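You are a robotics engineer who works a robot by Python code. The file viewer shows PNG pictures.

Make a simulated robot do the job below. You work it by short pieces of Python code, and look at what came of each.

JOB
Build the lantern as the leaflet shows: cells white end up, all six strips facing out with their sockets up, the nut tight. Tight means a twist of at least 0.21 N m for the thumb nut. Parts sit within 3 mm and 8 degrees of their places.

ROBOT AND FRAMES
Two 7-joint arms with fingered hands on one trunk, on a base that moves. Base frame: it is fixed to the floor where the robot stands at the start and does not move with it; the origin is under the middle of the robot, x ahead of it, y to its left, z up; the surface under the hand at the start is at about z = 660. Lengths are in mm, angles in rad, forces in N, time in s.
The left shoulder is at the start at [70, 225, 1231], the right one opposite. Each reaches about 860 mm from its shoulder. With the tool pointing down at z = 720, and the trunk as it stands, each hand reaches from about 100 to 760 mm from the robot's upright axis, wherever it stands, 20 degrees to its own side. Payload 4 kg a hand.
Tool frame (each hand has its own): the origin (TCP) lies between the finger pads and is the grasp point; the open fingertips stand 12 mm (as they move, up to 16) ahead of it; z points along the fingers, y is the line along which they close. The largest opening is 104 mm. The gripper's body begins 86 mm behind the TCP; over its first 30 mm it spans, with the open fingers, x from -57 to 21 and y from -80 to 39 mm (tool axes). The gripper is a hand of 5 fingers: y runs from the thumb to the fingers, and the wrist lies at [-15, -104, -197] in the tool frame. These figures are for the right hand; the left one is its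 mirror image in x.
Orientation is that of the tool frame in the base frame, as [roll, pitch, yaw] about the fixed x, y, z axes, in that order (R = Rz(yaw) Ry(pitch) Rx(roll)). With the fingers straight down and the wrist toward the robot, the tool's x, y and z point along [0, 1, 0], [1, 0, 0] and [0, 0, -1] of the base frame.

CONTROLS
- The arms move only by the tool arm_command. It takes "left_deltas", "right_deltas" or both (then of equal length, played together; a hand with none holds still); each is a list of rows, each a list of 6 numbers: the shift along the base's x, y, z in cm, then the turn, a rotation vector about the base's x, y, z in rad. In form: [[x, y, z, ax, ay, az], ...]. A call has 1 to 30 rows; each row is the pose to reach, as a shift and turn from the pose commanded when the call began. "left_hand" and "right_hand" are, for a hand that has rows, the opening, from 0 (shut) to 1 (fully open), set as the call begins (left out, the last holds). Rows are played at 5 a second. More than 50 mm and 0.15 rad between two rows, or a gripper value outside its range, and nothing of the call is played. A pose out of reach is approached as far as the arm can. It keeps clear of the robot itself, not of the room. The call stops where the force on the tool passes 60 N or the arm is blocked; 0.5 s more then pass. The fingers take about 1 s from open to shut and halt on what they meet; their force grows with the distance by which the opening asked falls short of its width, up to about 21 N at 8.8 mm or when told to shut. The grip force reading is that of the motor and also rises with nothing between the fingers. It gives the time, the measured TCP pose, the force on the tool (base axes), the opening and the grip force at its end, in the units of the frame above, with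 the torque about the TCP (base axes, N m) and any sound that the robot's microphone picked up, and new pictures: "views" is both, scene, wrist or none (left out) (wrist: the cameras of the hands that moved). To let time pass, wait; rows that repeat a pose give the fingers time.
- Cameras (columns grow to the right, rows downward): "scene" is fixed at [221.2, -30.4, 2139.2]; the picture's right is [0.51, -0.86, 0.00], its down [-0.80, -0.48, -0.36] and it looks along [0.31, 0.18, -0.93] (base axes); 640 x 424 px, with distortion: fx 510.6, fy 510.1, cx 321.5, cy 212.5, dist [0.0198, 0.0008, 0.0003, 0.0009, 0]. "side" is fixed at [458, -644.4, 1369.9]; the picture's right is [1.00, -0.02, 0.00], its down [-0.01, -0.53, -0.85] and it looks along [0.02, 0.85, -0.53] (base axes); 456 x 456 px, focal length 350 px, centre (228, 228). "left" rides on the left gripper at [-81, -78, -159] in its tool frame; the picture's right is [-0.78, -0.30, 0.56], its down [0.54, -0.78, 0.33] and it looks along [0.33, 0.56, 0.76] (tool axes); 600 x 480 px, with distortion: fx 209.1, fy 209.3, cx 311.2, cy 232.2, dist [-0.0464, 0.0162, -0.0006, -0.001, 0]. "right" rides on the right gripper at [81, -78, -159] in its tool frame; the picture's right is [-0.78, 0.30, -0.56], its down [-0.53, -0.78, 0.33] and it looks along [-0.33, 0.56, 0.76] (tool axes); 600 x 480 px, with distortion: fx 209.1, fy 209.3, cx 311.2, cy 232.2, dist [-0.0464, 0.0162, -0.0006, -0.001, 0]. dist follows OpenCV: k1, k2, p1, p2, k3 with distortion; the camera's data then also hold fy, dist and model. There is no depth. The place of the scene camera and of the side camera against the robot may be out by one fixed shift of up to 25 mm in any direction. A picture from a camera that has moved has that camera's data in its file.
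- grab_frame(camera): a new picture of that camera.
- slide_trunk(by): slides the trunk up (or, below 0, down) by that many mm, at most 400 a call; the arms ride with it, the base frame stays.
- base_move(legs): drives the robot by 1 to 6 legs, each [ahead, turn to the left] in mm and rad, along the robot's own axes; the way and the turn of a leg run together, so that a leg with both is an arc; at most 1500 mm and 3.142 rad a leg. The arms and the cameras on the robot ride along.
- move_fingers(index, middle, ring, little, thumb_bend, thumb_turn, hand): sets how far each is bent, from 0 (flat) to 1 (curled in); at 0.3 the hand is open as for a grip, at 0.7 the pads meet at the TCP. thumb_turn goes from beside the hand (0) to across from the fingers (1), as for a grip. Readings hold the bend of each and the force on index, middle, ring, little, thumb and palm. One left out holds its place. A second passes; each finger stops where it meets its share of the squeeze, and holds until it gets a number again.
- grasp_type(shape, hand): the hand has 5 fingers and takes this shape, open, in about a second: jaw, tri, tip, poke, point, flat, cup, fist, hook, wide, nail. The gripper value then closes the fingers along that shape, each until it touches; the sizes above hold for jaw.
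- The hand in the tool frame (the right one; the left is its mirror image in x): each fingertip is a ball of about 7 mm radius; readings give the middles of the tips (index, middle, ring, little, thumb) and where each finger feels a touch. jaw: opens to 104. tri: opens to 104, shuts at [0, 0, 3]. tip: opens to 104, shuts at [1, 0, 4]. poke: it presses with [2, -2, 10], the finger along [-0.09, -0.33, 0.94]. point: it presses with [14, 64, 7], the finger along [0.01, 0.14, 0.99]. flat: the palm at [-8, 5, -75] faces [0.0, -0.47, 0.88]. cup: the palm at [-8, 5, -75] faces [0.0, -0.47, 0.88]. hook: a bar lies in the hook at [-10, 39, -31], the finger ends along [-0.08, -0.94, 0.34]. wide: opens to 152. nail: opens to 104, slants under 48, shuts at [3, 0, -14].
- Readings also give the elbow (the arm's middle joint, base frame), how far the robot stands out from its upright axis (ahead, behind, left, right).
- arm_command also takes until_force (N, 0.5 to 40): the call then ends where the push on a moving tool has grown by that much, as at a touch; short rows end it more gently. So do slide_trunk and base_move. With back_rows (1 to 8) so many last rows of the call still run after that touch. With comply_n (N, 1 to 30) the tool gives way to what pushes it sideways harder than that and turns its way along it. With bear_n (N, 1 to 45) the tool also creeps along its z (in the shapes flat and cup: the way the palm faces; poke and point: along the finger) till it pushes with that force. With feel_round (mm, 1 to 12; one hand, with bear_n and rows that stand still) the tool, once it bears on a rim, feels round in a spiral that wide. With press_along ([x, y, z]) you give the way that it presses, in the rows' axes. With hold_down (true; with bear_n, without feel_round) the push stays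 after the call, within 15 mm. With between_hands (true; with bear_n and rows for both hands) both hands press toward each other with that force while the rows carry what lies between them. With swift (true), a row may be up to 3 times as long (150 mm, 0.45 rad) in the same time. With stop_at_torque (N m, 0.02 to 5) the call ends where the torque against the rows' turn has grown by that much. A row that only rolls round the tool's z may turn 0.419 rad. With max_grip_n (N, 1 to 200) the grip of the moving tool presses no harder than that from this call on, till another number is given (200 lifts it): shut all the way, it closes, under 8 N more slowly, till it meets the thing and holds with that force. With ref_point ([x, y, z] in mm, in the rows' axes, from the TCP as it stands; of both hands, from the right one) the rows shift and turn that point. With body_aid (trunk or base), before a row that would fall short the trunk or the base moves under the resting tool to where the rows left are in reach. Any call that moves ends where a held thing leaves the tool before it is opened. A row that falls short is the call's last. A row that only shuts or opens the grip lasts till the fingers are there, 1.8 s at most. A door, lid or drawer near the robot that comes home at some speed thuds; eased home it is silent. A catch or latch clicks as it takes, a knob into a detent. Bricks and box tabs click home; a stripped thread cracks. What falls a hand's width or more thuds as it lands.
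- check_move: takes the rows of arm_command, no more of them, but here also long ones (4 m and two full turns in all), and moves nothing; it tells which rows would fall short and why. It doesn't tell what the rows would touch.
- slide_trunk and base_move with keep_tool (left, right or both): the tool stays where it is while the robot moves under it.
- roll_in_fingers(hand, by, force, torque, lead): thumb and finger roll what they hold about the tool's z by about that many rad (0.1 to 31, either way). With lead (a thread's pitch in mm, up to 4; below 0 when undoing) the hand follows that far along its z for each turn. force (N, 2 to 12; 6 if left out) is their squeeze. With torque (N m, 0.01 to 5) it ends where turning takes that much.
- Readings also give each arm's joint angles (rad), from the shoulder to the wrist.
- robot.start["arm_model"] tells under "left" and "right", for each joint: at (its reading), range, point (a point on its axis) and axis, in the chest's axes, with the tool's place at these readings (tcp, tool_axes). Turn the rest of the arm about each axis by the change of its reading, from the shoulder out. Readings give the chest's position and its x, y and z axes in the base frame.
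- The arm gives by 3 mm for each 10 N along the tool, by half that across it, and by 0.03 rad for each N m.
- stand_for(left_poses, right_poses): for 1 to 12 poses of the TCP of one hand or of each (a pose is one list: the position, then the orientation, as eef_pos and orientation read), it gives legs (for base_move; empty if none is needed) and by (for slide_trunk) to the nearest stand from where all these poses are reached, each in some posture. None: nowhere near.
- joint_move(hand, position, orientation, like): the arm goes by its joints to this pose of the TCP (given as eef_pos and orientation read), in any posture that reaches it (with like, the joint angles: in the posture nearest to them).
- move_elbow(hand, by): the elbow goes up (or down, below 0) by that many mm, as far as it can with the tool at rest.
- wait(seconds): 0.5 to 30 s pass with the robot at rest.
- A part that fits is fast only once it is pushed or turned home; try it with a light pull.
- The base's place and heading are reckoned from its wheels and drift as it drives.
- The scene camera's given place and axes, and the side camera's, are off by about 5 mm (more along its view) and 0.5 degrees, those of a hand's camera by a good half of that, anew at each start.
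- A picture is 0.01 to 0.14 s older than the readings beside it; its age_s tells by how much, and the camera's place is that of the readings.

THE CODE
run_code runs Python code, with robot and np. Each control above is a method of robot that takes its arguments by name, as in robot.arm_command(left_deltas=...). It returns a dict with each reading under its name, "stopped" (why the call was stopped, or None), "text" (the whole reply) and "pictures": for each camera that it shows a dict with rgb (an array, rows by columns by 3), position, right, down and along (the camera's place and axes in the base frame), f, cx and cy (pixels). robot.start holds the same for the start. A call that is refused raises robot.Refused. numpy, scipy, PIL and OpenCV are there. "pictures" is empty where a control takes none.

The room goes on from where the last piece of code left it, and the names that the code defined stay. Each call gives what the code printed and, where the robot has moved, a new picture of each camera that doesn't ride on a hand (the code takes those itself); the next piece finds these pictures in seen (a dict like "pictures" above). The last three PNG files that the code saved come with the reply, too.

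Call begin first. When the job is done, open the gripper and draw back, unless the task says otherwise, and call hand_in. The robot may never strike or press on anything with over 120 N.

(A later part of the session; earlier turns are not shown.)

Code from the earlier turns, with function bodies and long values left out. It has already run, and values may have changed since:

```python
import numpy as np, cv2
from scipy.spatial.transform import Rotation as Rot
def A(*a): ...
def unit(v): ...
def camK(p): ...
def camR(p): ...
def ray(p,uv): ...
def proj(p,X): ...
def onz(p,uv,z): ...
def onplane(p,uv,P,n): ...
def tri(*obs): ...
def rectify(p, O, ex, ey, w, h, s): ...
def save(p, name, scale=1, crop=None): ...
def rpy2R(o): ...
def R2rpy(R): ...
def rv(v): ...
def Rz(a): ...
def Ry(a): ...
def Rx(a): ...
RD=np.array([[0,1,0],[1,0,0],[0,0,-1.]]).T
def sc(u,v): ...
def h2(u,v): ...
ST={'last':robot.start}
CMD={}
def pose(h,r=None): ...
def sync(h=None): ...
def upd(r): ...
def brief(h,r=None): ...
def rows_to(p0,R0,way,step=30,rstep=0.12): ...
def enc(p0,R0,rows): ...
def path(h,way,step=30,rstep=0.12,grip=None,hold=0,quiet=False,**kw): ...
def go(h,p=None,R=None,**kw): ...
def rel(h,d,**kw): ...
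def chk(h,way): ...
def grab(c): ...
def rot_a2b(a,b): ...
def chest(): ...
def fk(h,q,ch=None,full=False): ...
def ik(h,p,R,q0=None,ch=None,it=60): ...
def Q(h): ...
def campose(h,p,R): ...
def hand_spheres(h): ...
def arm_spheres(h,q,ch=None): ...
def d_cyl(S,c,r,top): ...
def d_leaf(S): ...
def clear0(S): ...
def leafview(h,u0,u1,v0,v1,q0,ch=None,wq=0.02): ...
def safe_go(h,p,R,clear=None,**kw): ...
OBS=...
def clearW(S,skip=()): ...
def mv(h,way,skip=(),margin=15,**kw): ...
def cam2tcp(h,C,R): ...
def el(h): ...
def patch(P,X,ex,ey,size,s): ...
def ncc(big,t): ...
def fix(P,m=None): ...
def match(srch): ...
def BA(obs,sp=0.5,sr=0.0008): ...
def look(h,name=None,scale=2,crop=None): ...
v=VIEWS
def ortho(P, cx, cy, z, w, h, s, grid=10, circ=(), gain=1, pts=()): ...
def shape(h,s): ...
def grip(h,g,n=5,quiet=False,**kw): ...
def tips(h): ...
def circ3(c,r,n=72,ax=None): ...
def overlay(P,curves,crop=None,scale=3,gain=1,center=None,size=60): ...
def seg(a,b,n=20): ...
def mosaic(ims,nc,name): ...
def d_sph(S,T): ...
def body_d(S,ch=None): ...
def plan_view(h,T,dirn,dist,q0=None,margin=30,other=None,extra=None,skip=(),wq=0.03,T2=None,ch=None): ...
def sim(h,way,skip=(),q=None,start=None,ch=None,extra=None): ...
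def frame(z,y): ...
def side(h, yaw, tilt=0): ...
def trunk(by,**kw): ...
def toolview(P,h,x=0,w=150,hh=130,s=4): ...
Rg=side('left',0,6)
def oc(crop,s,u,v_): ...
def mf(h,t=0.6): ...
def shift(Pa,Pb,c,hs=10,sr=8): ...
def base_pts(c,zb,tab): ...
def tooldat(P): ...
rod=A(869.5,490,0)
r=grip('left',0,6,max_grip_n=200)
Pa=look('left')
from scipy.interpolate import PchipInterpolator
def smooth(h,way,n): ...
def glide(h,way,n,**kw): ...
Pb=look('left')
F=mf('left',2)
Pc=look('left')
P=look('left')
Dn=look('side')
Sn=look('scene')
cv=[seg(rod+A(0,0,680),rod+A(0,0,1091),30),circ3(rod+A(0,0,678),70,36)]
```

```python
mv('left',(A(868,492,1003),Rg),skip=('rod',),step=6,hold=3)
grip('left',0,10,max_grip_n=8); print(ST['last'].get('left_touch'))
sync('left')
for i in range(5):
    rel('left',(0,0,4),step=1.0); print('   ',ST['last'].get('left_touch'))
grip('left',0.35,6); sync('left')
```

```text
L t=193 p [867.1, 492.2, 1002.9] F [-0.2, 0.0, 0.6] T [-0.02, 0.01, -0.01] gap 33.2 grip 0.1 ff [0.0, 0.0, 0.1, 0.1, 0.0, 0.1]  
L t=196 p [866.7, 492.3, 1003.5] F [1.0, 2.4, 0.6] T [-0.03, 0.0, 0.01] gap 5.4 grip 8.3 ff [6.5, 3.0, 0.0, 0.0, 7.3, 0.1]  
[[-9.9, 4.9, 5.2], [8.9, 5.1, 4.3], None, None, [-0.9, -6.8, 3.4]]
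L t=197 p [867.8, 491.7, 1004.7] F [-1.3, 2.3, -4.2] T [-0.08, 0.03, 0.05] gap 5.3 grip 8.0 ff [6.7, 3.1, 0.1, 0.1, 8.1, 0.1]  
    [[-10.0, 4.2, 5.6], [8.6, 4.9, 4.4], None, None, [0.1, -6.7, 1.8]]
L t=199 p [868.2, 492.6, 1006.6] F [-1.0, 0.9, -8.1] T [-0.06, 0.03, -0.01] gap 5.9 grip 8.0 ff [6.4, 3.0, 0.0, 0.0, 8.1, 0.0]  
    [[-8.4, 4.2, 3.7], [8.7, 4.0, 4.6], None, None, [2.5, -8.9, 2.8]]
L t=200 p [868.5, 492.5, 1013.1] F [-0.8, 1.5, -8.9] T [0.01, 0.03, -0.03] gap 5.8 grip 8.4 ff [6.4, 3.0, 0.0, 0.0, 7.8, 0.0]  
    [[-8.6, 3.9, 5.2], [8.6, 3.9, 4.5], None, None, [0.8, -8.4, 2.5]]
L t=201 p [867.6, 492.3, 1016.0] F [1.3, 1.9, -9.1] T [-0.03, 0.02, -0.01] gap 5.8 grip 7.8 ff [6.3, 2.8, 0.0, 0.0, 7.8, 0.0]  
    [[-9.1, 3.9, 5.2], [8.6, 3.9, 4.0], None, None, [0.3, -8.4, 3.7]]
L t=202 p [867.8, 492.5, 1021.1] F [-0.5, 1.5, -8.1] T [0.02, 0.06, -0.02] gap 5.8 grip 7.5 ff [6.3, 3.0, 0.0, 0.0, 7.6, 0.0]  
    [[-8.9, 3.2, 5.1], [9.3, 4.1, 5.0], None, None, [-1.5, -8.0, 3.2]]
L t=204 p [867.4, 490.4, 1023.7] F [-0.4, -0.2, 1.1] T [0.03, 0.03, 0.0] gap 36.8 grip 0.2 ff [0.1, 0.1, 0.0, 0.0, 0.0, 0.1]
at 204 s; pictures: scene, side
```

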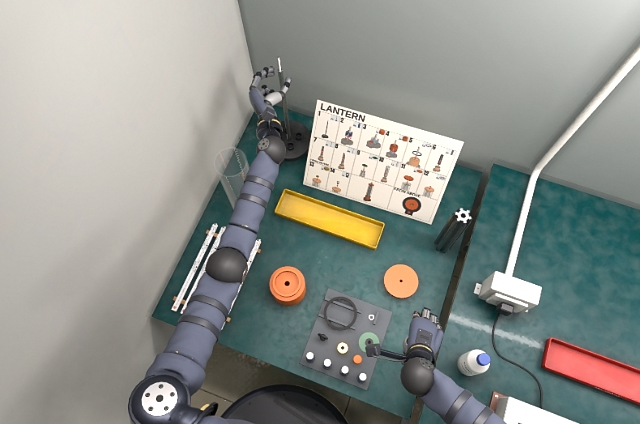

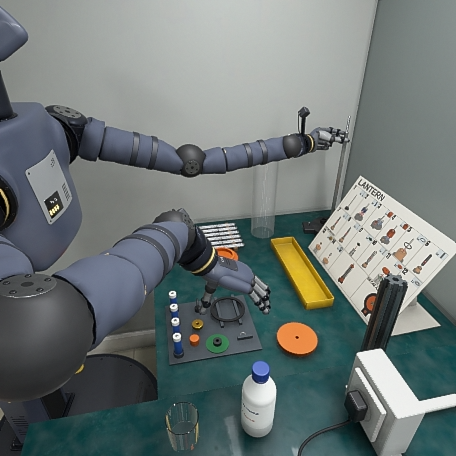

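```python
Prod=look('left')
mv('left',[(A(830,490,1040),Rg),(A(760,460,1080),Rg),(A(660,350,1090),side('left',0,12))],skip=('rod',),step=20)
OBS['core']=((812,-100),22,906)
for dirn,dist in [((-0.3,0.3,1),95),((-1,0.5,0.5),100)]:
    p,R,q=plan_view('right',A(812,-100,903),dirn,dist,margin=28)
    print(sim('right',[(A(600,-130,1000),None),(p+A(-30,0,60),R),(p,R)]))
```

```text
L t=208 p [660.4, 349.8, 1089.6] F [0.0, 0.2, 0.5] T [0.01, -0.01, -0.01] gap 36.8 grip 0.0 ff [0.0, 0.0, 0.0, 0.1, 0.1, 0.0]  
view: cam [778. -75. 992.] want [786. -74. 990.] uv [[261.0, 140.0]] clear 28 q [ 1.41  0.04 -1.64  0.5  -1.79  1.24 -1.31] tcp [733. -81. 802.]
((28.1, 'core'), 0.0005, array([ 1.448,  0.034, -1.788,  0.503, -1.641,  1.2  , -1.299]))
view: cam [730. -59. 945.] want [730. -59. 944.] uv [[249.0, 55.0]] clear 28 q [ 1.32  0.18 -1.72  0.82 -2.3   1.03 -1.06] tcp [ 754. -113.  759.]
((28.0, 'box'), 0.0001, array([ 1.369,  0.166, -1.854,  0.821, -2.203,  0.987, -1.014]))
at 208 s; pictures: scene, side
```

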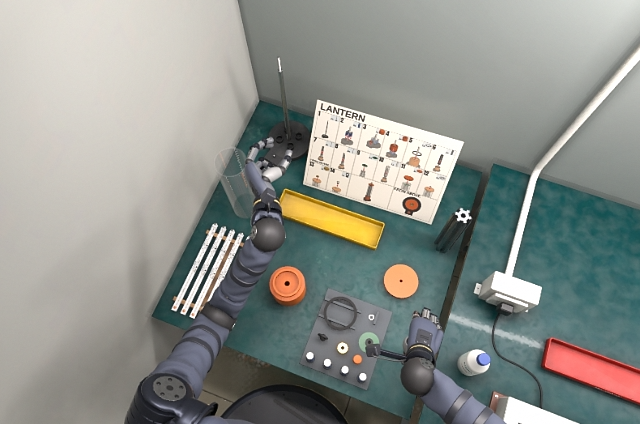

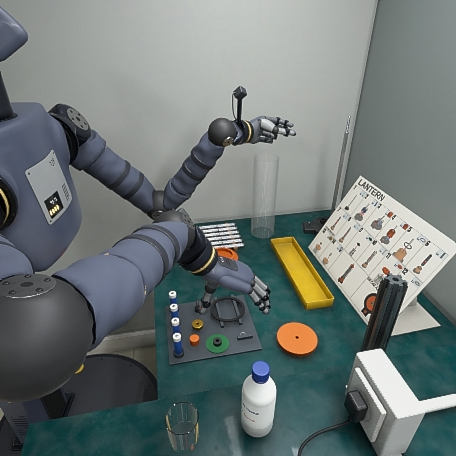

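```python
CV=[]
for k,(dirn,dist) in enumerate([((-0.45,0.3,1),115),((-1,0.5,0.45),115)]):
    p,R,q=plan_view('right',A(812,-100,903),dirn,dist,margin=40)
    mv('right',([(A(600,-130,960),None),(p+A(-50,0,40),R)] if k==0 else [])+[(p,R)],margin=28,step=20)
    CV.append(look('right'))
mv('right',[(p+A(-70,10,70),R),(A(560,-100,950),Rz(10)@RD)],margin=28,step=25)
mosaic([overlay(P,[],center=(812,-100,898),size=75,scale=5,gain=1.4) for P in CV],2,'c.png')
save(ortho(CV[0],812,-100,905,60,60,14,5),'c2.png')
```

```text
view: cam [ 766.  -61. 1009.] want [ 766.  -70. 1004.] uv [[59.0, 304.0]] clear 40 q [ 1.46  0.02 -1.72  0.61 -2.66  1.69 -1.4 ] tcp [ 746. -232.  918.]
R t=213 p [744.9, -232.1, 917.9] F [0.1, -0.2, -0.5] T [-0.01, 0.0, -0.03] gap 98.5 grip 0.0 ff [0.0, 0.0, 0.0, 0.0, 0.0, 0.0]  
view: cam [716. -45. 947.] want [717. -52. 946.] uv [[77.0, 90.0]] clear 40 q [ 1.59  0.06 -2.19  0.92 -2.43  1.74 -1.37] tcp [ 715. -236.  911.]
R t=214 p [716.1, -237.6, 909.5] F [-0.6, 0.3, 0.6] T [0.0, 0.0, -0.01] gap 98.5 grip 0.1 ff [0.1, 0.0, 0.0, 0.1, 0.0, 0.0]  
R t=218 p [561.1, -100.2, 950.4] F [-0.1, 0.3, 0.7] T [0.05, -0.02, 0.0] gap 98.5 grip 0.1 ff [0.1, 0.1, 0.1, 0.0, 0.0, 0.1]
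at 218 s; pictures: scene, side, c.png, c2.png
```

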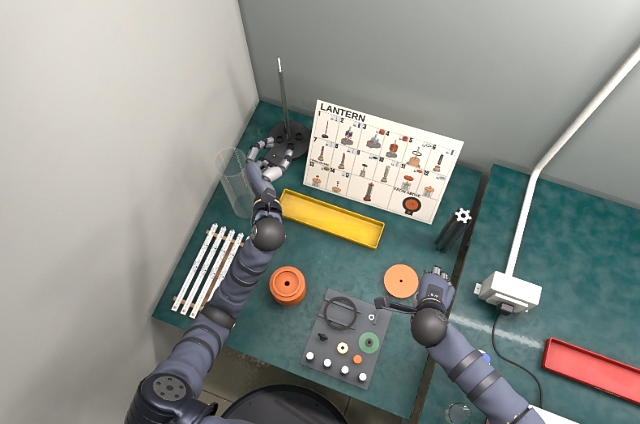

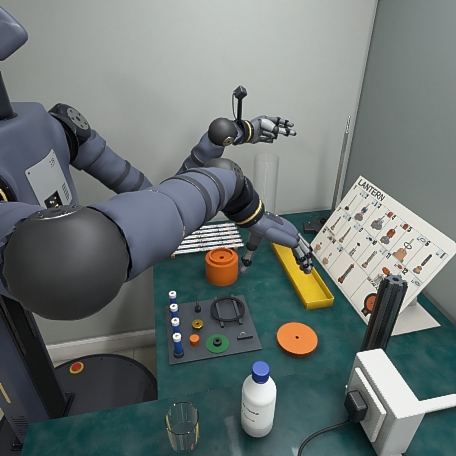

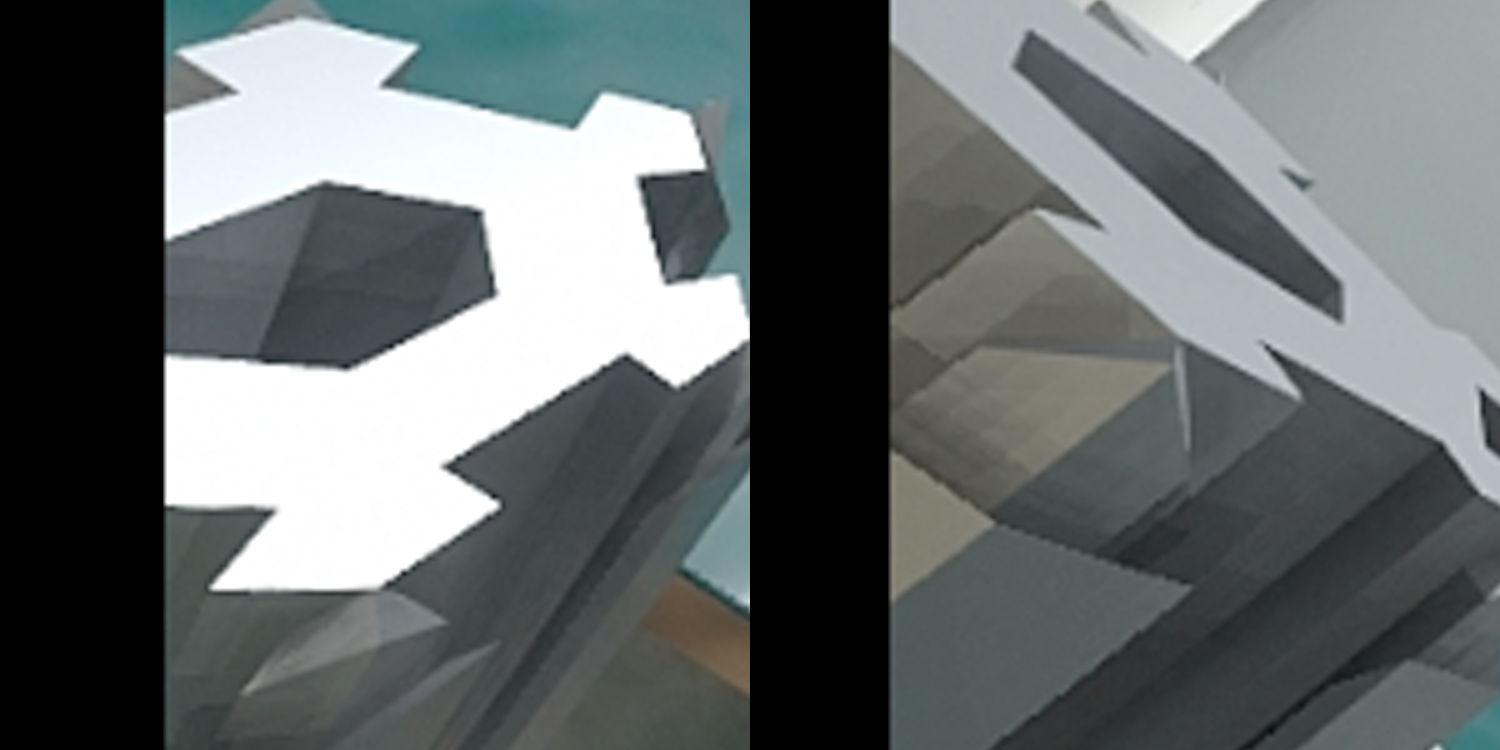

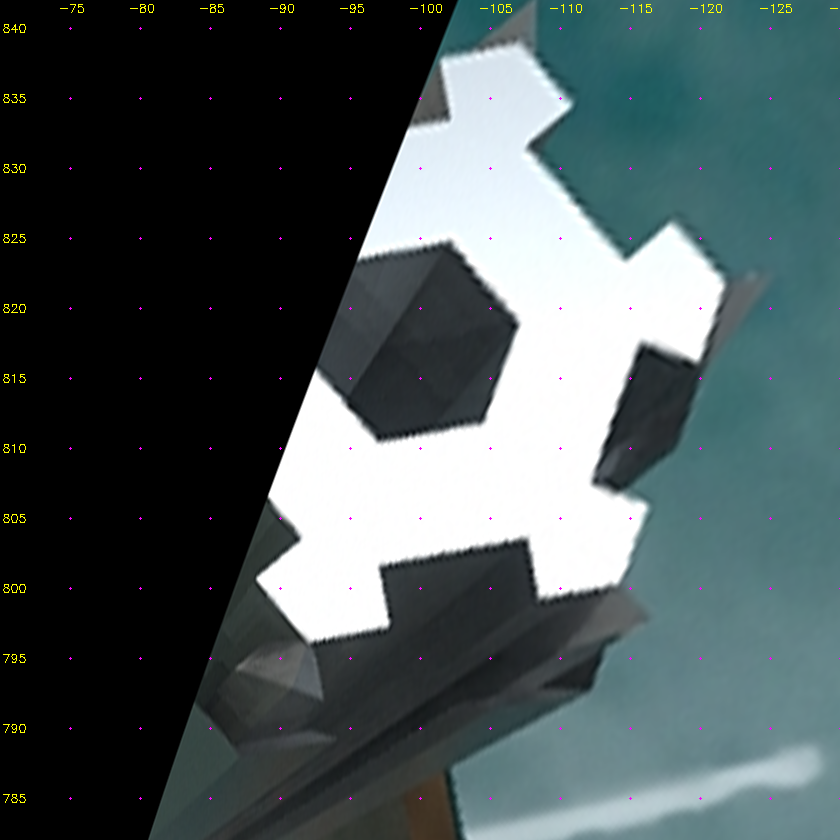

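```python
def virt(P,T,size,px=700,up=(0,0,1),gain=1,curves=()):
    # upright pinhole view from P's place toward T, size mm wide at T
    T=A(T); z=unit(T-P['position']); x=unit(np.cross(z,A(up))); y=np.cross(z,x)
    w,h=(size,size) if np.isscalar(size) else size; s=px/w
    im=np.ascontiguousarray(rectify(P,T-x*w/2-y*h/2,x,y,w,h,s))
    if gain!=1: im=np.clip(255*(im/255.)**(1/gain),0,255).astype(np.uint8)
    d=np.linalg.norm(T-P['position'])
    Vp=dict(position=P['position'],right=x,down=y,along=z,f=d*s,cx=w*s/2,cy=h*s/2,rgb=im)
    for k,c in enumerate(curves):
        c=np.atleast_2d(c); col=[(255,0,0),(0,255,0),(255,0,255),(0,255,255)][k%4]
        for u in proj(Vp,c):
            if np.abs(u).max()<5000: cv2.circle(im,tuple(np.round(u*16).astype(int).tolist()),20,col,-1,cv2.LINE_AA,4)
    return Vp
Va=virt(CV[0],(815,-100,895),70,750,gain=1.6); Vb=virt(CV[1],(815,-100,890),70,750,gain=1.6)
mosaic([Va['rgb'],Vb['rgb']],2,'c.png')
Vc=virt(v[10],(815,-100,790),(100,290),330,gain=1.6); Vd=virt(v[6],(815,-100,790),(100,290),330,gain=1.6); Ve=virt(CV[1],(815,-100,810),(80,232),330,gain=1.6)
mosaic([Vc['rgb'],Vd['rgb'],Ve['rgb']],3,'c2.png')
save(virt(Prod,(869,491,1050),(60,110),500,gain=1.2)['rgb'],'c3.png')
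```

```text
at 218 s; pictures: c.png, c2.png, c3.png
```

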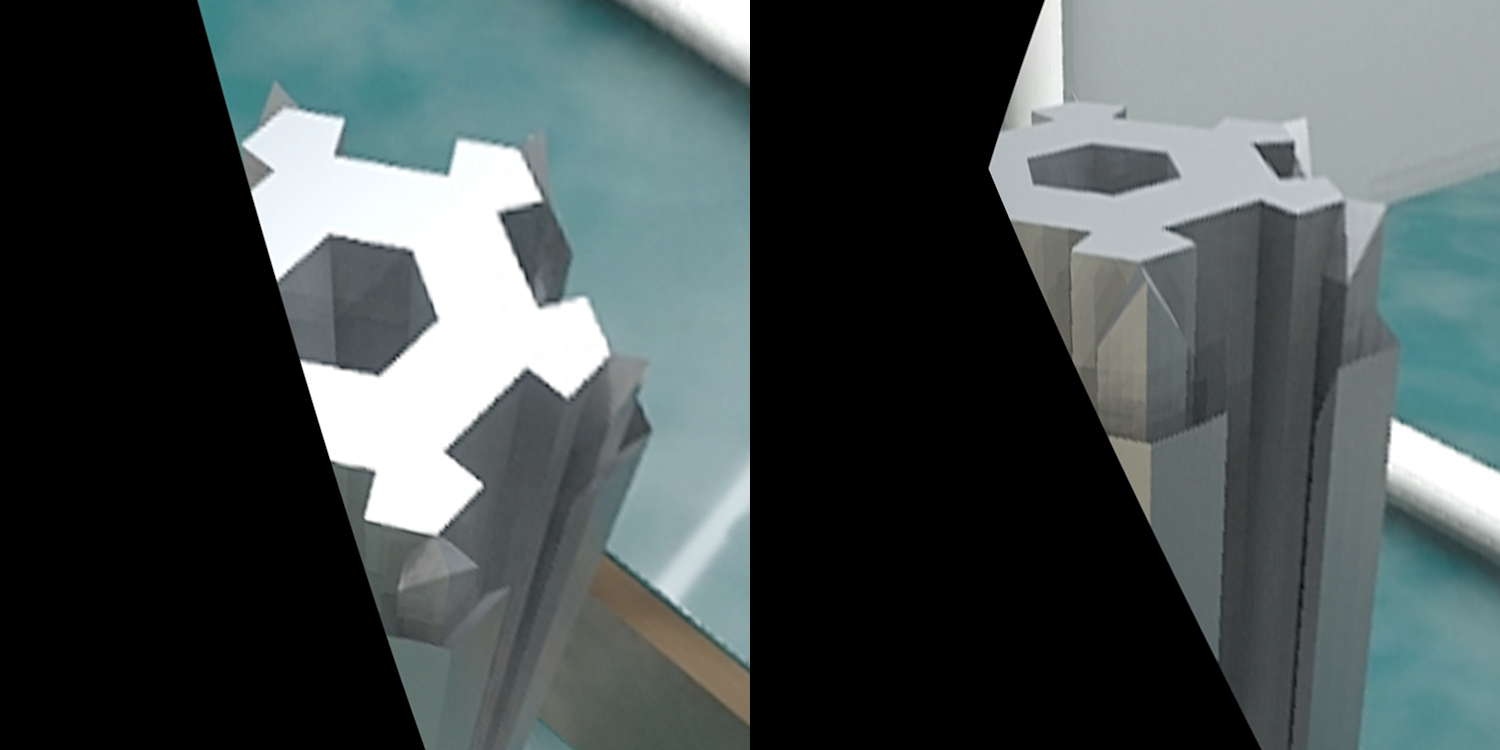

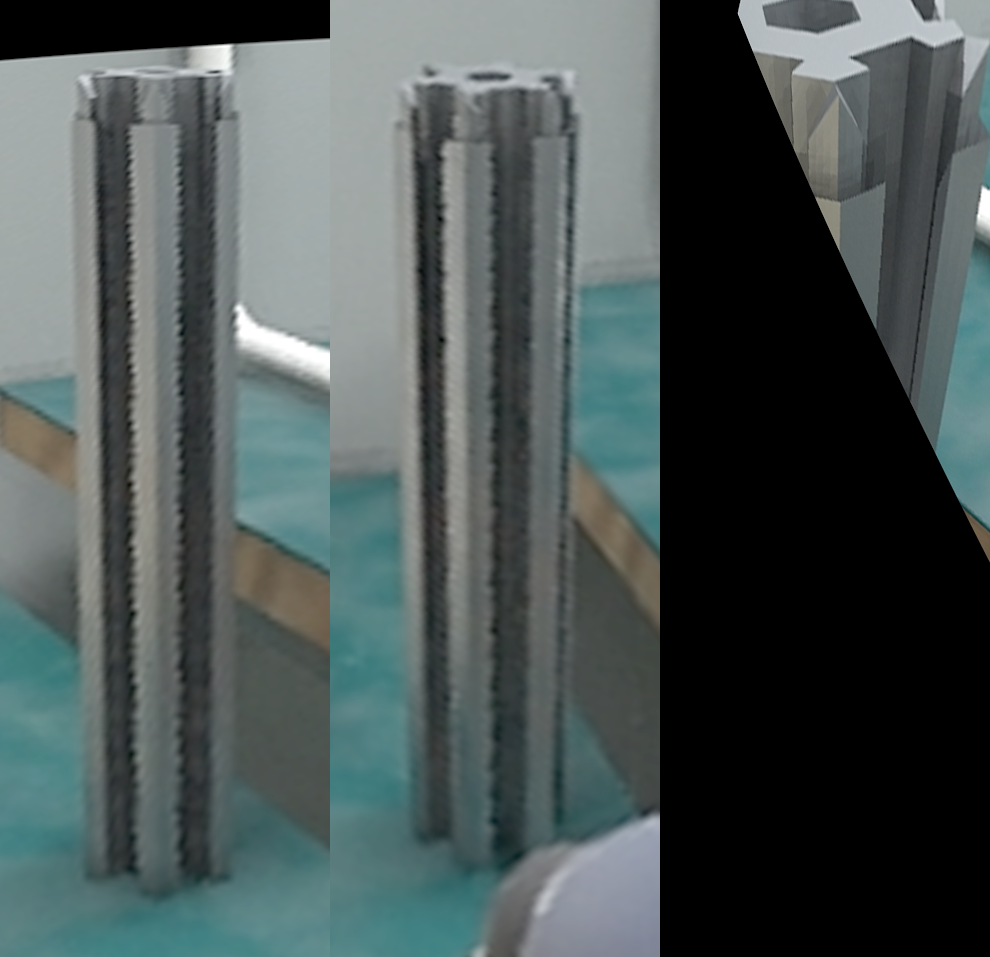

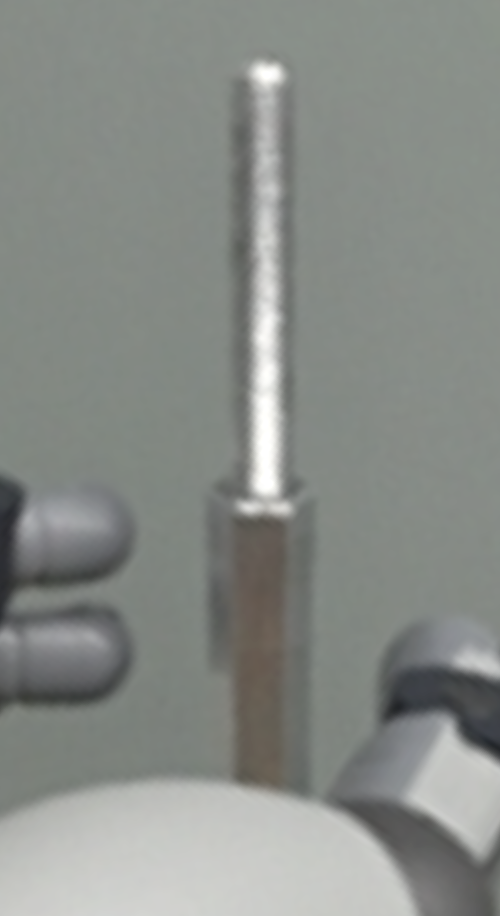

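```python
mv('left',(A(560,300,1000),side('left',-10,12)))
pL,RL=pose('left')
T=pL+RL@A(0,10,-45)
p,R,q=plan_view('right',T,-RL[:,0]+A(0.0,-0.1,0),200,margin=35,T2=[pL+RL@A(0,70,0),pL+RL@A(0,-50,0),pL+RL@A(0,50,-100)])
print(sim('right',[(A(560,-100,1150),None),(p,R)]))
```

```text
L t=219 p [558.6, 301.4, 1003.0] F [0.4, 0.4, -0.4] T [0.02, 0.0, 0.01] gap 36.8 grip 0.0 ff [0.0, 0.1, 0.1, 0.1, 0.0, 0.0]  
view: cam [ 541.  240. 1212.] want [ 557.  292. 1206.] uv [[160.0, 272.0], [120.0, 200.0], [250.0, 250.0], [57.0, 326.0]] clear 35 q [ 1.82 -0.2  -1.57  1.03 -1.6   1.45 -1.52] tcp [ 539.  196. 1022.]
((34.9, 'arm'), 0.0, array([ 1.903, -0.206, -1.698,  1.033, -1.463,  1.369, -1.524]))
at 219 s; pictures: scene, side
```

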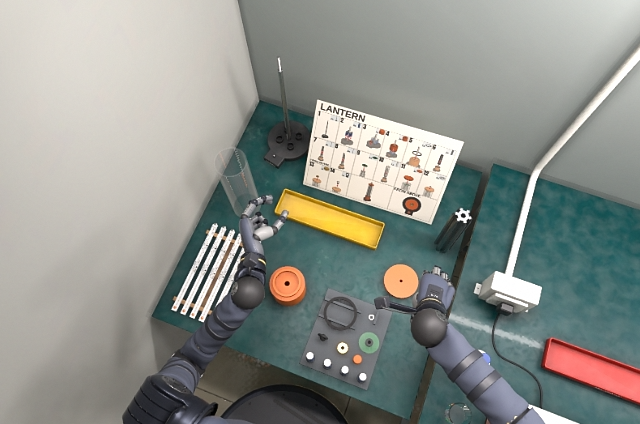

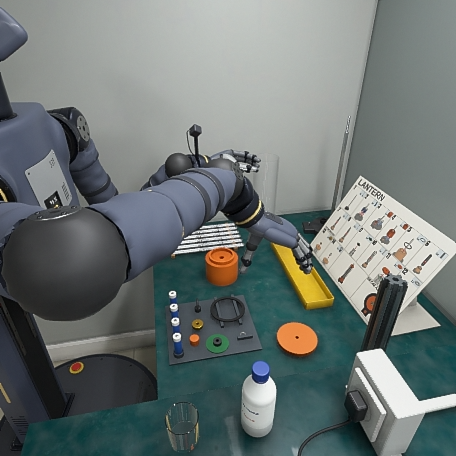

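```python
mv('right',[(A(560,-100,1120),None),(p+A(0,-15,35),R)],margin=25)
def toolview(P,h,x=0,s=4,y0=-75,y1=85,z0=-125,z1=25):
    p,R=pose(h); im=np.ascontiguousarray(rectify(P,p+R@A(x,y0,z0),R[:,1],R[:,2],y1-y0,z1-z0,s))
    for yy in range(-70,81,10):
        for zz in range(-120,21,10): cv2.circle(im,(int((yy-y0)*s),int((zz-z0)*s)),2 if yy==0 or zz==0 or zz==-50 else 1,(255,0,0),-1)
    return im
ims=[]
shape('left','hook')
for g in (1,0.6,0.3,0.0):
    grip('left',g,6,quiet=True); ims.append(toolview(look('right'),'left',x=-5,s=3.3)); r=ST['last']; print(g,r['left_finger_gap'],r['left_finger_force'],r['left_bend'],np.round(tips('left')).tolist(),r['left_finger forces'],r.get('left_touch'))
shape('left','fist'); ims.append(toolview(look('right'),'left',x=-5,s=3.3));r=ST['last']; print(r['left_bend'],np.round(tips('left')).tolist())
shape('left','jaw'); ims.append(toolview(look('right'),'left',x=-5,s=3.3))
mosaic(ims,3,'sh.png')
```

```text
R t=223 p [539.8, 180.9, 1055.4] F [0.1, -0.1, -0.8] T [0.02, 0.02, -0.02] gap 98.5 grip 0.1 ff [0.1, 0.1, 0.0, 0.1, 0.1, 0.0]  
1 40.1 0.1 [0.59, 0.52, 0.58, 0.68, 0.78, 0.14] [[-8.0, 33.0, -17.0], [11.0, 36.0, -9.0], [28.0, 31.0, -17.0], [47.0, 21.0, -30.0], [-49.0, 48.0, -42.0]] [0.0, 0.0, 0.0, 0.1, 0.0, 0.1] [[-8.9, 3.2, 5.1], [9.3, 4.1, 5.0], None, None, [-1.5, -8.0, 3.2]]
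0.6 24.2 0.0 [0.78, 0.75, 0.77, 0.79, 0.77, 0.13] [[-7.0, 15.0, -29.0], [10.0, 16.0, -24.0], [27.0, 11.0, -29.0], [44.0, 6.0, -42.0], [-49.0, 48.0, -42.0]] [0.1, 0.0, 0.0, 0.0, 0.1, 0.1] [[-8.9, 3.2, 5.1], [9.3, 4.1, 5.0], None, None, [-1.5, -8.0, 3.2]]
0.3 12.1 0.0 [0.86, 0.85, 0.85, 0.87, 0.75, 0.13] [[-7.0, 8.0, -41.0], [10.0, 8.0, -38.0], [27.0, 4.0, -42.0], [44.0, 1.0, -52.0], [-49.0, 49.0, -42.0]] [0.1, 0.0, 0.1, 0.0, 0.0, 0.1] [[-8.9, 3.2, 5.1], [9.3, 4.1, 5.0], None, None, [-1.5, -8.0, 3.2]]
0.0 2.4 8.1 [0.96, 0.94, 0.94, 0.93, 0.82, 0.13] [[-8.0, 2.0, -53.0], [10.0, 2.0, -51.0], [27.0, 0.0, -55.0], [44.0, -3.0, -61.0], [-38.0, 53.0, -44.0]] [0.0, 0.0, 0.1, 0.1, 0.1, 0.0] [[-8.9, 3.2, 5.1], [9.3, 4.1, 5.0], None, None, [-1.5, -8.0, 3.2]]
[0.98, 0.98, 0.97, 0.96, 0.87, 0.66] [[-6.0, -6.0, -56.0], [10.0, -7.0, -55.0], [25.0, -10.0, -58.0], [39.0, -11.0, -62.0], [-21.0, 21.0, -19.0]]
at 235 s; pictures: scene, side, sh.png
```

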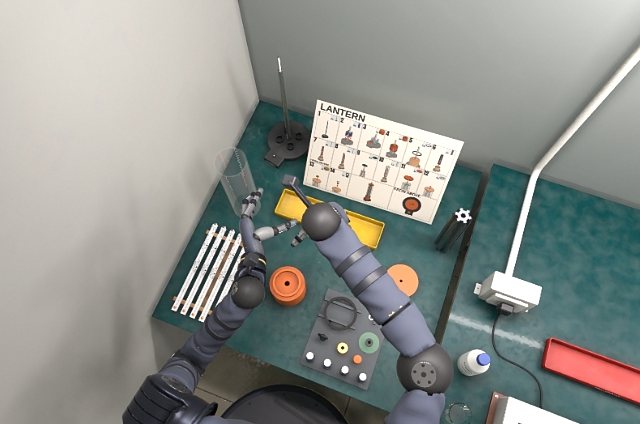

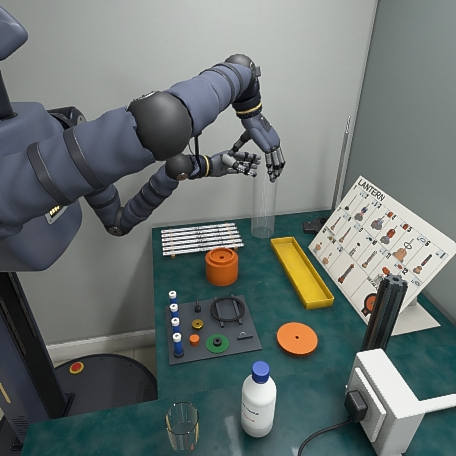

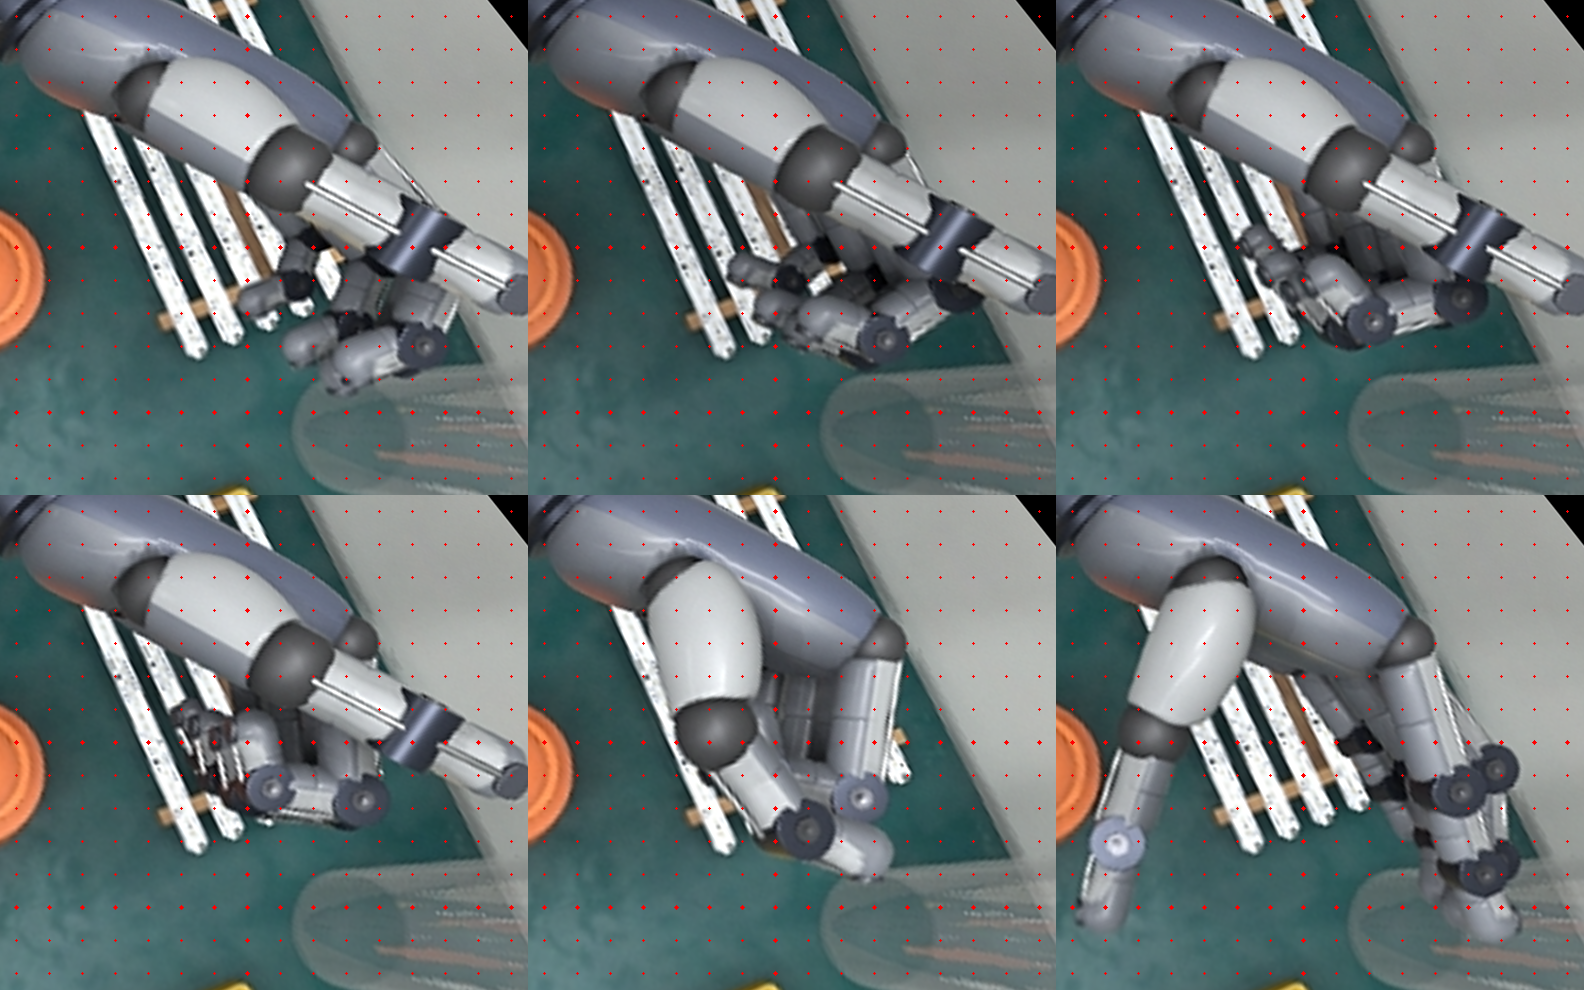

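```python
mv('right',[(A(540,0,1080),Rz(20)@RD),(A(500,-100,980),Rz(15)@RD)],quiet=True)
Rt=side('left',10,5)
tube=A(613,482,0)
zt=Rt[:,2]
pg=A(613,482,880)
pre=pg-zt*85
way=[(A(500,380,930),Rt),(pre,Rt)]
print(sim('left',way),sim('left',way+[(pg,Rt),(A(592,512,885),Rt)],skip=('tube',)))
mv('left',way,step=20,grip=1,margin=8); el('left')
P=look('left')
save(overlay(P,[circ3(A(613,482,660),42),circ3(A(613,482,960),42),circ3(A(613,482,880),42)],None,2,1.2),'o.png')
```

```text
((47.7, 'tube'), 0.0, array([-0.115,  0.279,  0.145,  1.98 , -0.888, -0.881,  2.607])) ((21.7, 'lwall'), 0.0, array([ 0.08 ,  0.351,  0.15 ,  1.724, -0.842, -0.802,  2.627]))
L t=244 p [530.3, 467.5, 887.1] F [0.6, -0.5, -0.4] T [0.03, 0.0, 0.03] gap 96.4 grip 0.1 ff [0.1, 0.1, 0.0, 0.1, 0.0, 0.1]  
  q [-0.126  0.326  0.122  1.988 -0.871 -0.909  2.634] elbow [50.1, 331.7, 811.3] out [580.0, 270.0, 541.0, 505.0] chest z 1127.0 clear (np.float64(48.50673186797469), 'tube')
at 245 s; pictures: scene, side, o.png
```

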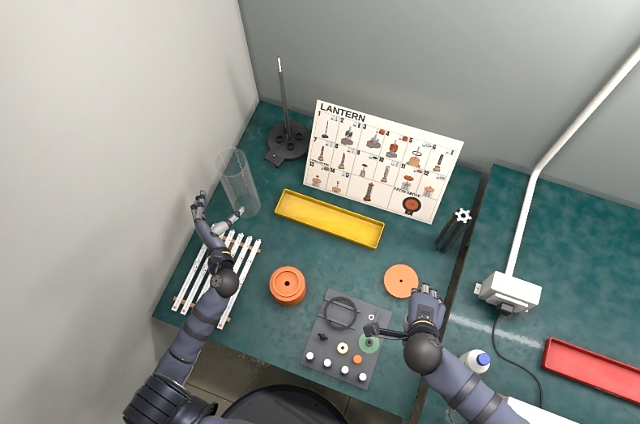

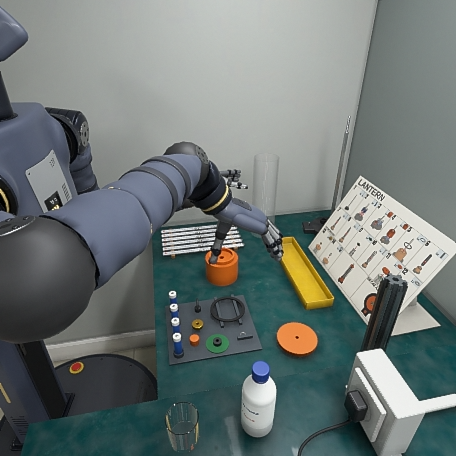

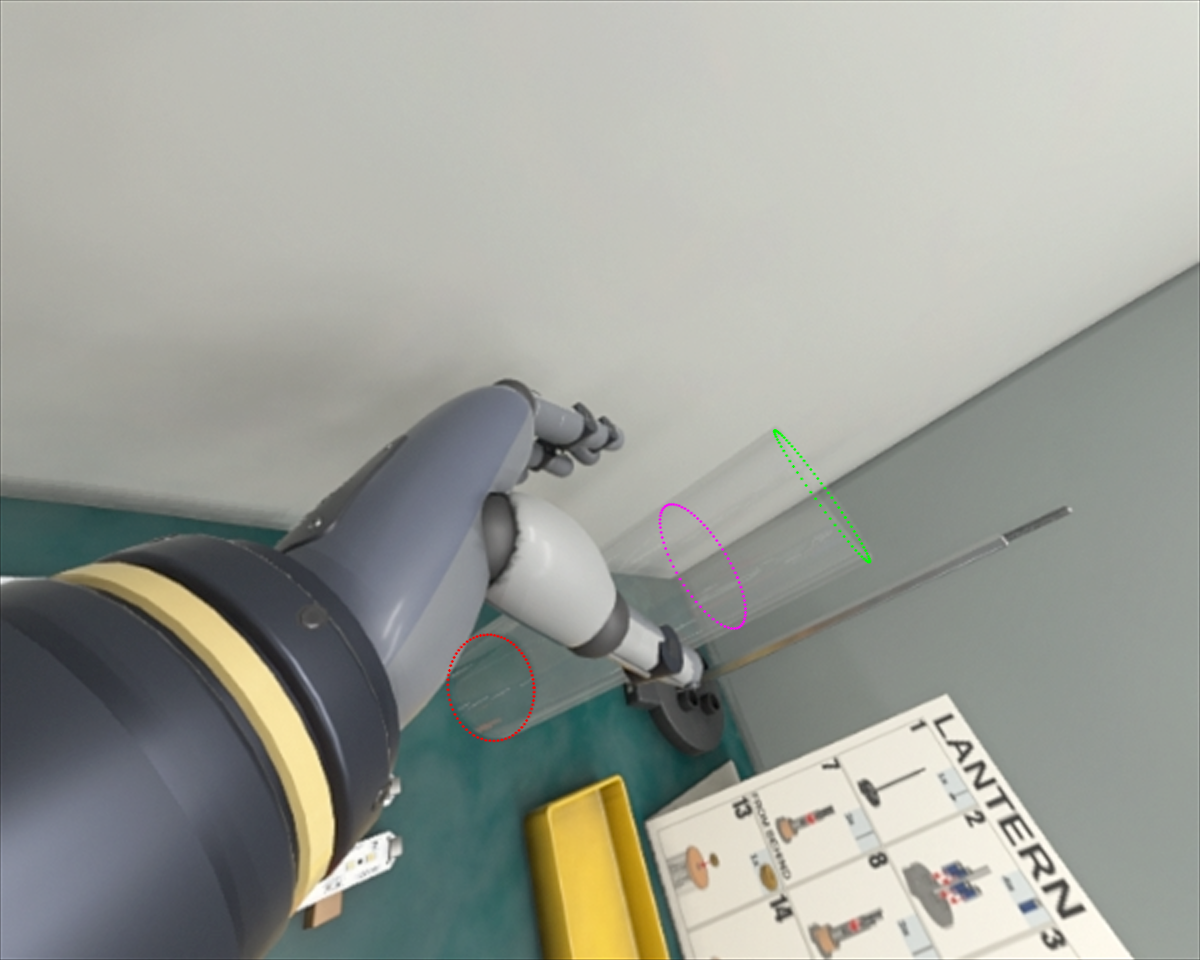

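```python
print(tips('left').tolist())
r=mv('left',(pg,Rt),skip=('tube',),step=5,until_force=1.5,margin=10)
assert not r['stopped']
grip('left',0,10,max_grip_n=8); print(ST['last'].get('left_touch'))
rel('left',(0,0,7),step=2,hold=1); F=mf('left'); print(F)
assert -4<F[2]<-0.3
glide('left',(A(593,512,887),None),8)
r=rel('left',(0,0,-10),step=1.5,until_force=3)
grip('left',1,6); sync('left')
P=look('left')
save(overlay(P,[circ3(A(593,512,660),42),circ3(A(593,512,960),42)],(200,150,500,420),3,1.2),'o.png')
```

```text
[[-6.9, 57.2, 2.9], [10.5, 59.5, 4.0], [27.7, 59.3, 0.0], [43.6, 57.7, -19.4], [0.7, -59.6, 1.2]]
L t=252 p [613.7, 482.8, 879.9] F [-0.8, 0.1, -0.5] T [0.0, -0.01, -0.01] gap 96.4 grip 0.1 ff [0.0, 0.1, 0.1, 0.0, 0.0, 0.0]  
L t=255 p [613.5, 482.0, 879.5] F [0.3, -0.5, -0.8] T [0.08, -0.02, 0.04] gap 86.0 grip 8.0 ff [3.0, 3.5, 2.3, 0.0, 7.6, 0.1]  
[[-6.4, 40.1, -9.8], [10.2, 44.5, 2.9], [27.4, 44.2, 1.3], None, [-0.3, -40.8, 4.0]]
L t=256 p [614.4, 482.9, 885.8] F [0.0, 0.1, -2.4] T [0.02, 0.0, 0.0] gap 86.4 grip 8.1 ff [3.5, 2.9, 1.9, 0.0, 7.9, 0.0]  
[-0.08 -0.24 -2.54]
L t=259 p [594.1, 513.2, 886.7] F [1.1, -0.4, -2.2] T [-0.01, 0.01, -0.04] gap 86.4 grip 8.4 ff [3.6, 2.8, 2.0, 0.0, 7.9, 0.0]  
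L t=261 p [593.4, 512.0, 880.6] F [-0.1, 0.2, -1.1] T [-0.02, 0.0, 0.01] gap 86.5 grip 8.3 ff [3.1, 3.0, 1.3, 0.0, 7.1, 0.0] STOP: stopped in row 7 (left hand): the force on the tool changed by as much as was asked; the commanded pose now lies on the row's line, as far along as the tool got 
L t=263 p [593.6, 512.1, 880.1] F [-0.3, -0.3, -0.7] T [0.01, -0.01, 0.01] gap 101.0 grip 0.1 ff [0.0, 0.1, 0.1, 0.0, 0.0, 0.0]
at 263 s; pictures: scene, side, o.png
```

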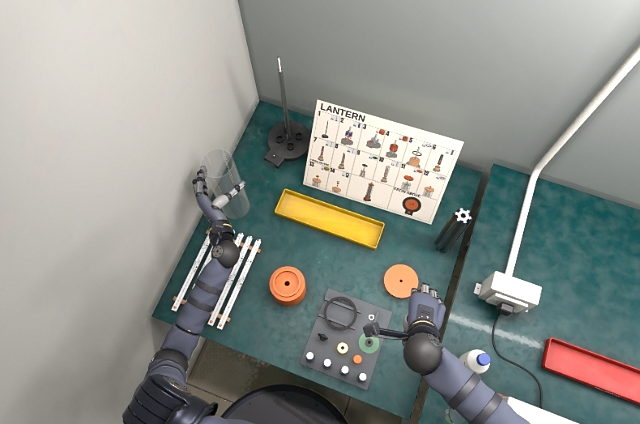

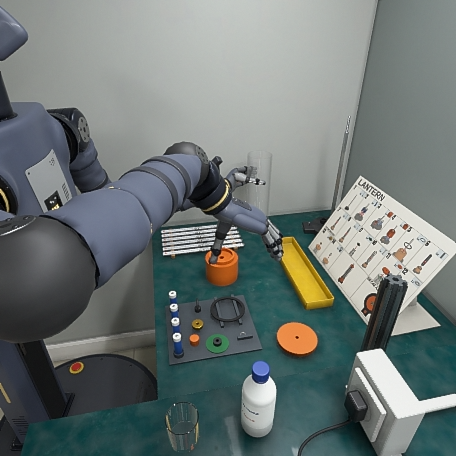

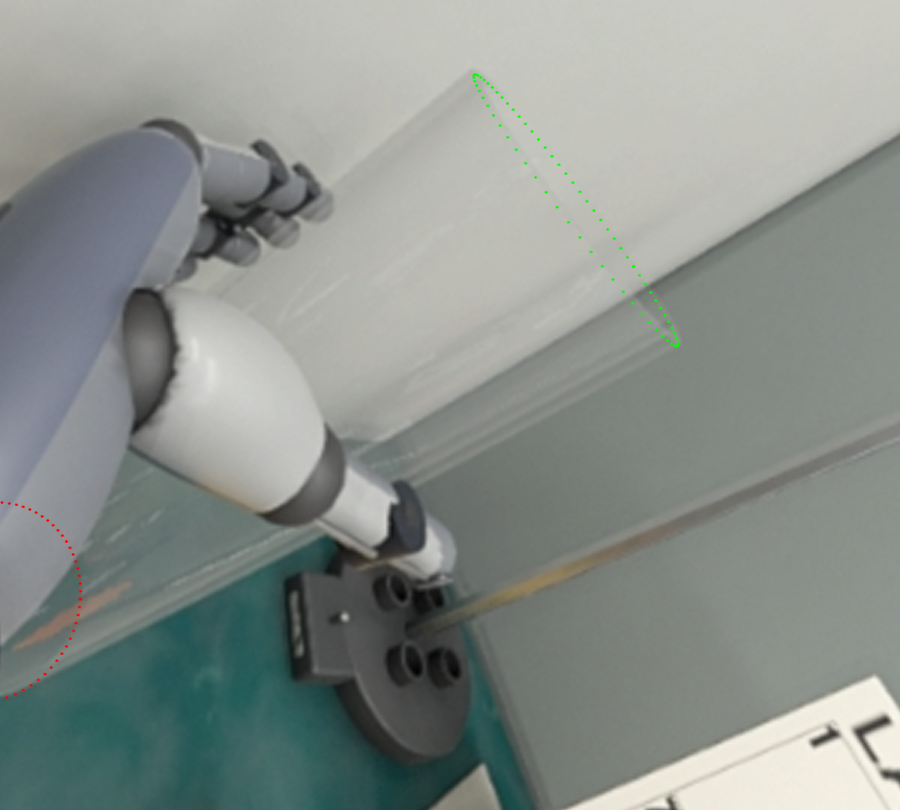

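```python
OBS['tube']=((593.5,512,),43,961)
mv('left',(CMD['left'][0]-zt*80,None),skip=('tube',),step=10,margin=10)
mv('left',[(A(520,380,930),Rt),(A(600,330,930),side('left',0,25))],step=20,margin=10,quiet=True)
BV=[]
for T,dirn,dist in [((800,450,680),(-0.7,-0.35,1),300),((830,470,680),(-0.35,-0.2,1),330)]:
    p,R,q=plan_view('left',A(T),dirn,dist,margin=45)
    mv('left',(p,R),margin=25,step=20); BV.append(look('left'))
el('left')
def base_curves(c,tab,z=678,Rr=70,L=105,W=31):
    d=A(np.cos(np.radians(tab)),np.sin(np.radians(tab)),0); n=A(-d[1],d[0],0); c=A(c[0],c[1],z)
    return [circ3(c,Rr,48),np.vstack([seg(c+d*62+n*W,c+d*L+n*W,6),seg(c+d*L+n*W,c+d*L-n*W,8),seg(c+d*62-n*W,c+d*L-n*W,6)])]
mosaic([ortho(P,800,460,678,260,330,3,20,gain=1.5) for P in BV],2,'o.png')
```

```text
L t=265 p [514.6, 499.4, 886.9] F [-0.2, 0.4, -0.4] T [0.0, 0.0, 0.01] gap 101.0 grip 0.1 ff [0.0, 0.0, 0.0, 0.0, 0.0, 0.1]  
view: cam [638. 366. 929.] want [635. 367. 916.] uv [[553.0, 244.0]] clear 45 q [ 0.62 -0.07  0.3   1.3  -0.71 -1.8   1.91] tcp [586. 371. 741.]
L t=270 p [586.0, 371.7, 739.2] F [0.2, -0.5, -0.3] T [0.01, 0.0, 0.01] gap 101.0 grip 0.0 ff [0.1, 0.1, 0.0, 0.1, 0.0, 0.0]  
view: cam [723. 409. 986.] want [723. 409. 986.] uv [[438.0, 182.0]] clear 45 q [ 0.95  0.16  0.15  0.89 -0.18 -1.75  1.99] tcp [691. 361. 800.]
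L t=272 p [691.3, 362.1, 799.3] F [0.4, 0.7, 0.8] T [-0.01, 0.0, -0.02] gap 101.0 grip 0.0 ff [0.0, 0.0, 0.0, 0.0, 0.0, 0.0]  
  q [ 0.956  0.15   0.159  0.874 -0.19  -1.742  1.983] elbow [348.8, 279.7, 953.5] out [732.0, 270.0, 430.0, 506.0] chest z 1126.9 clear (np.float64(45.70833138969013), 'tube')
at 272 s; pictures: scene, side, o.png
```

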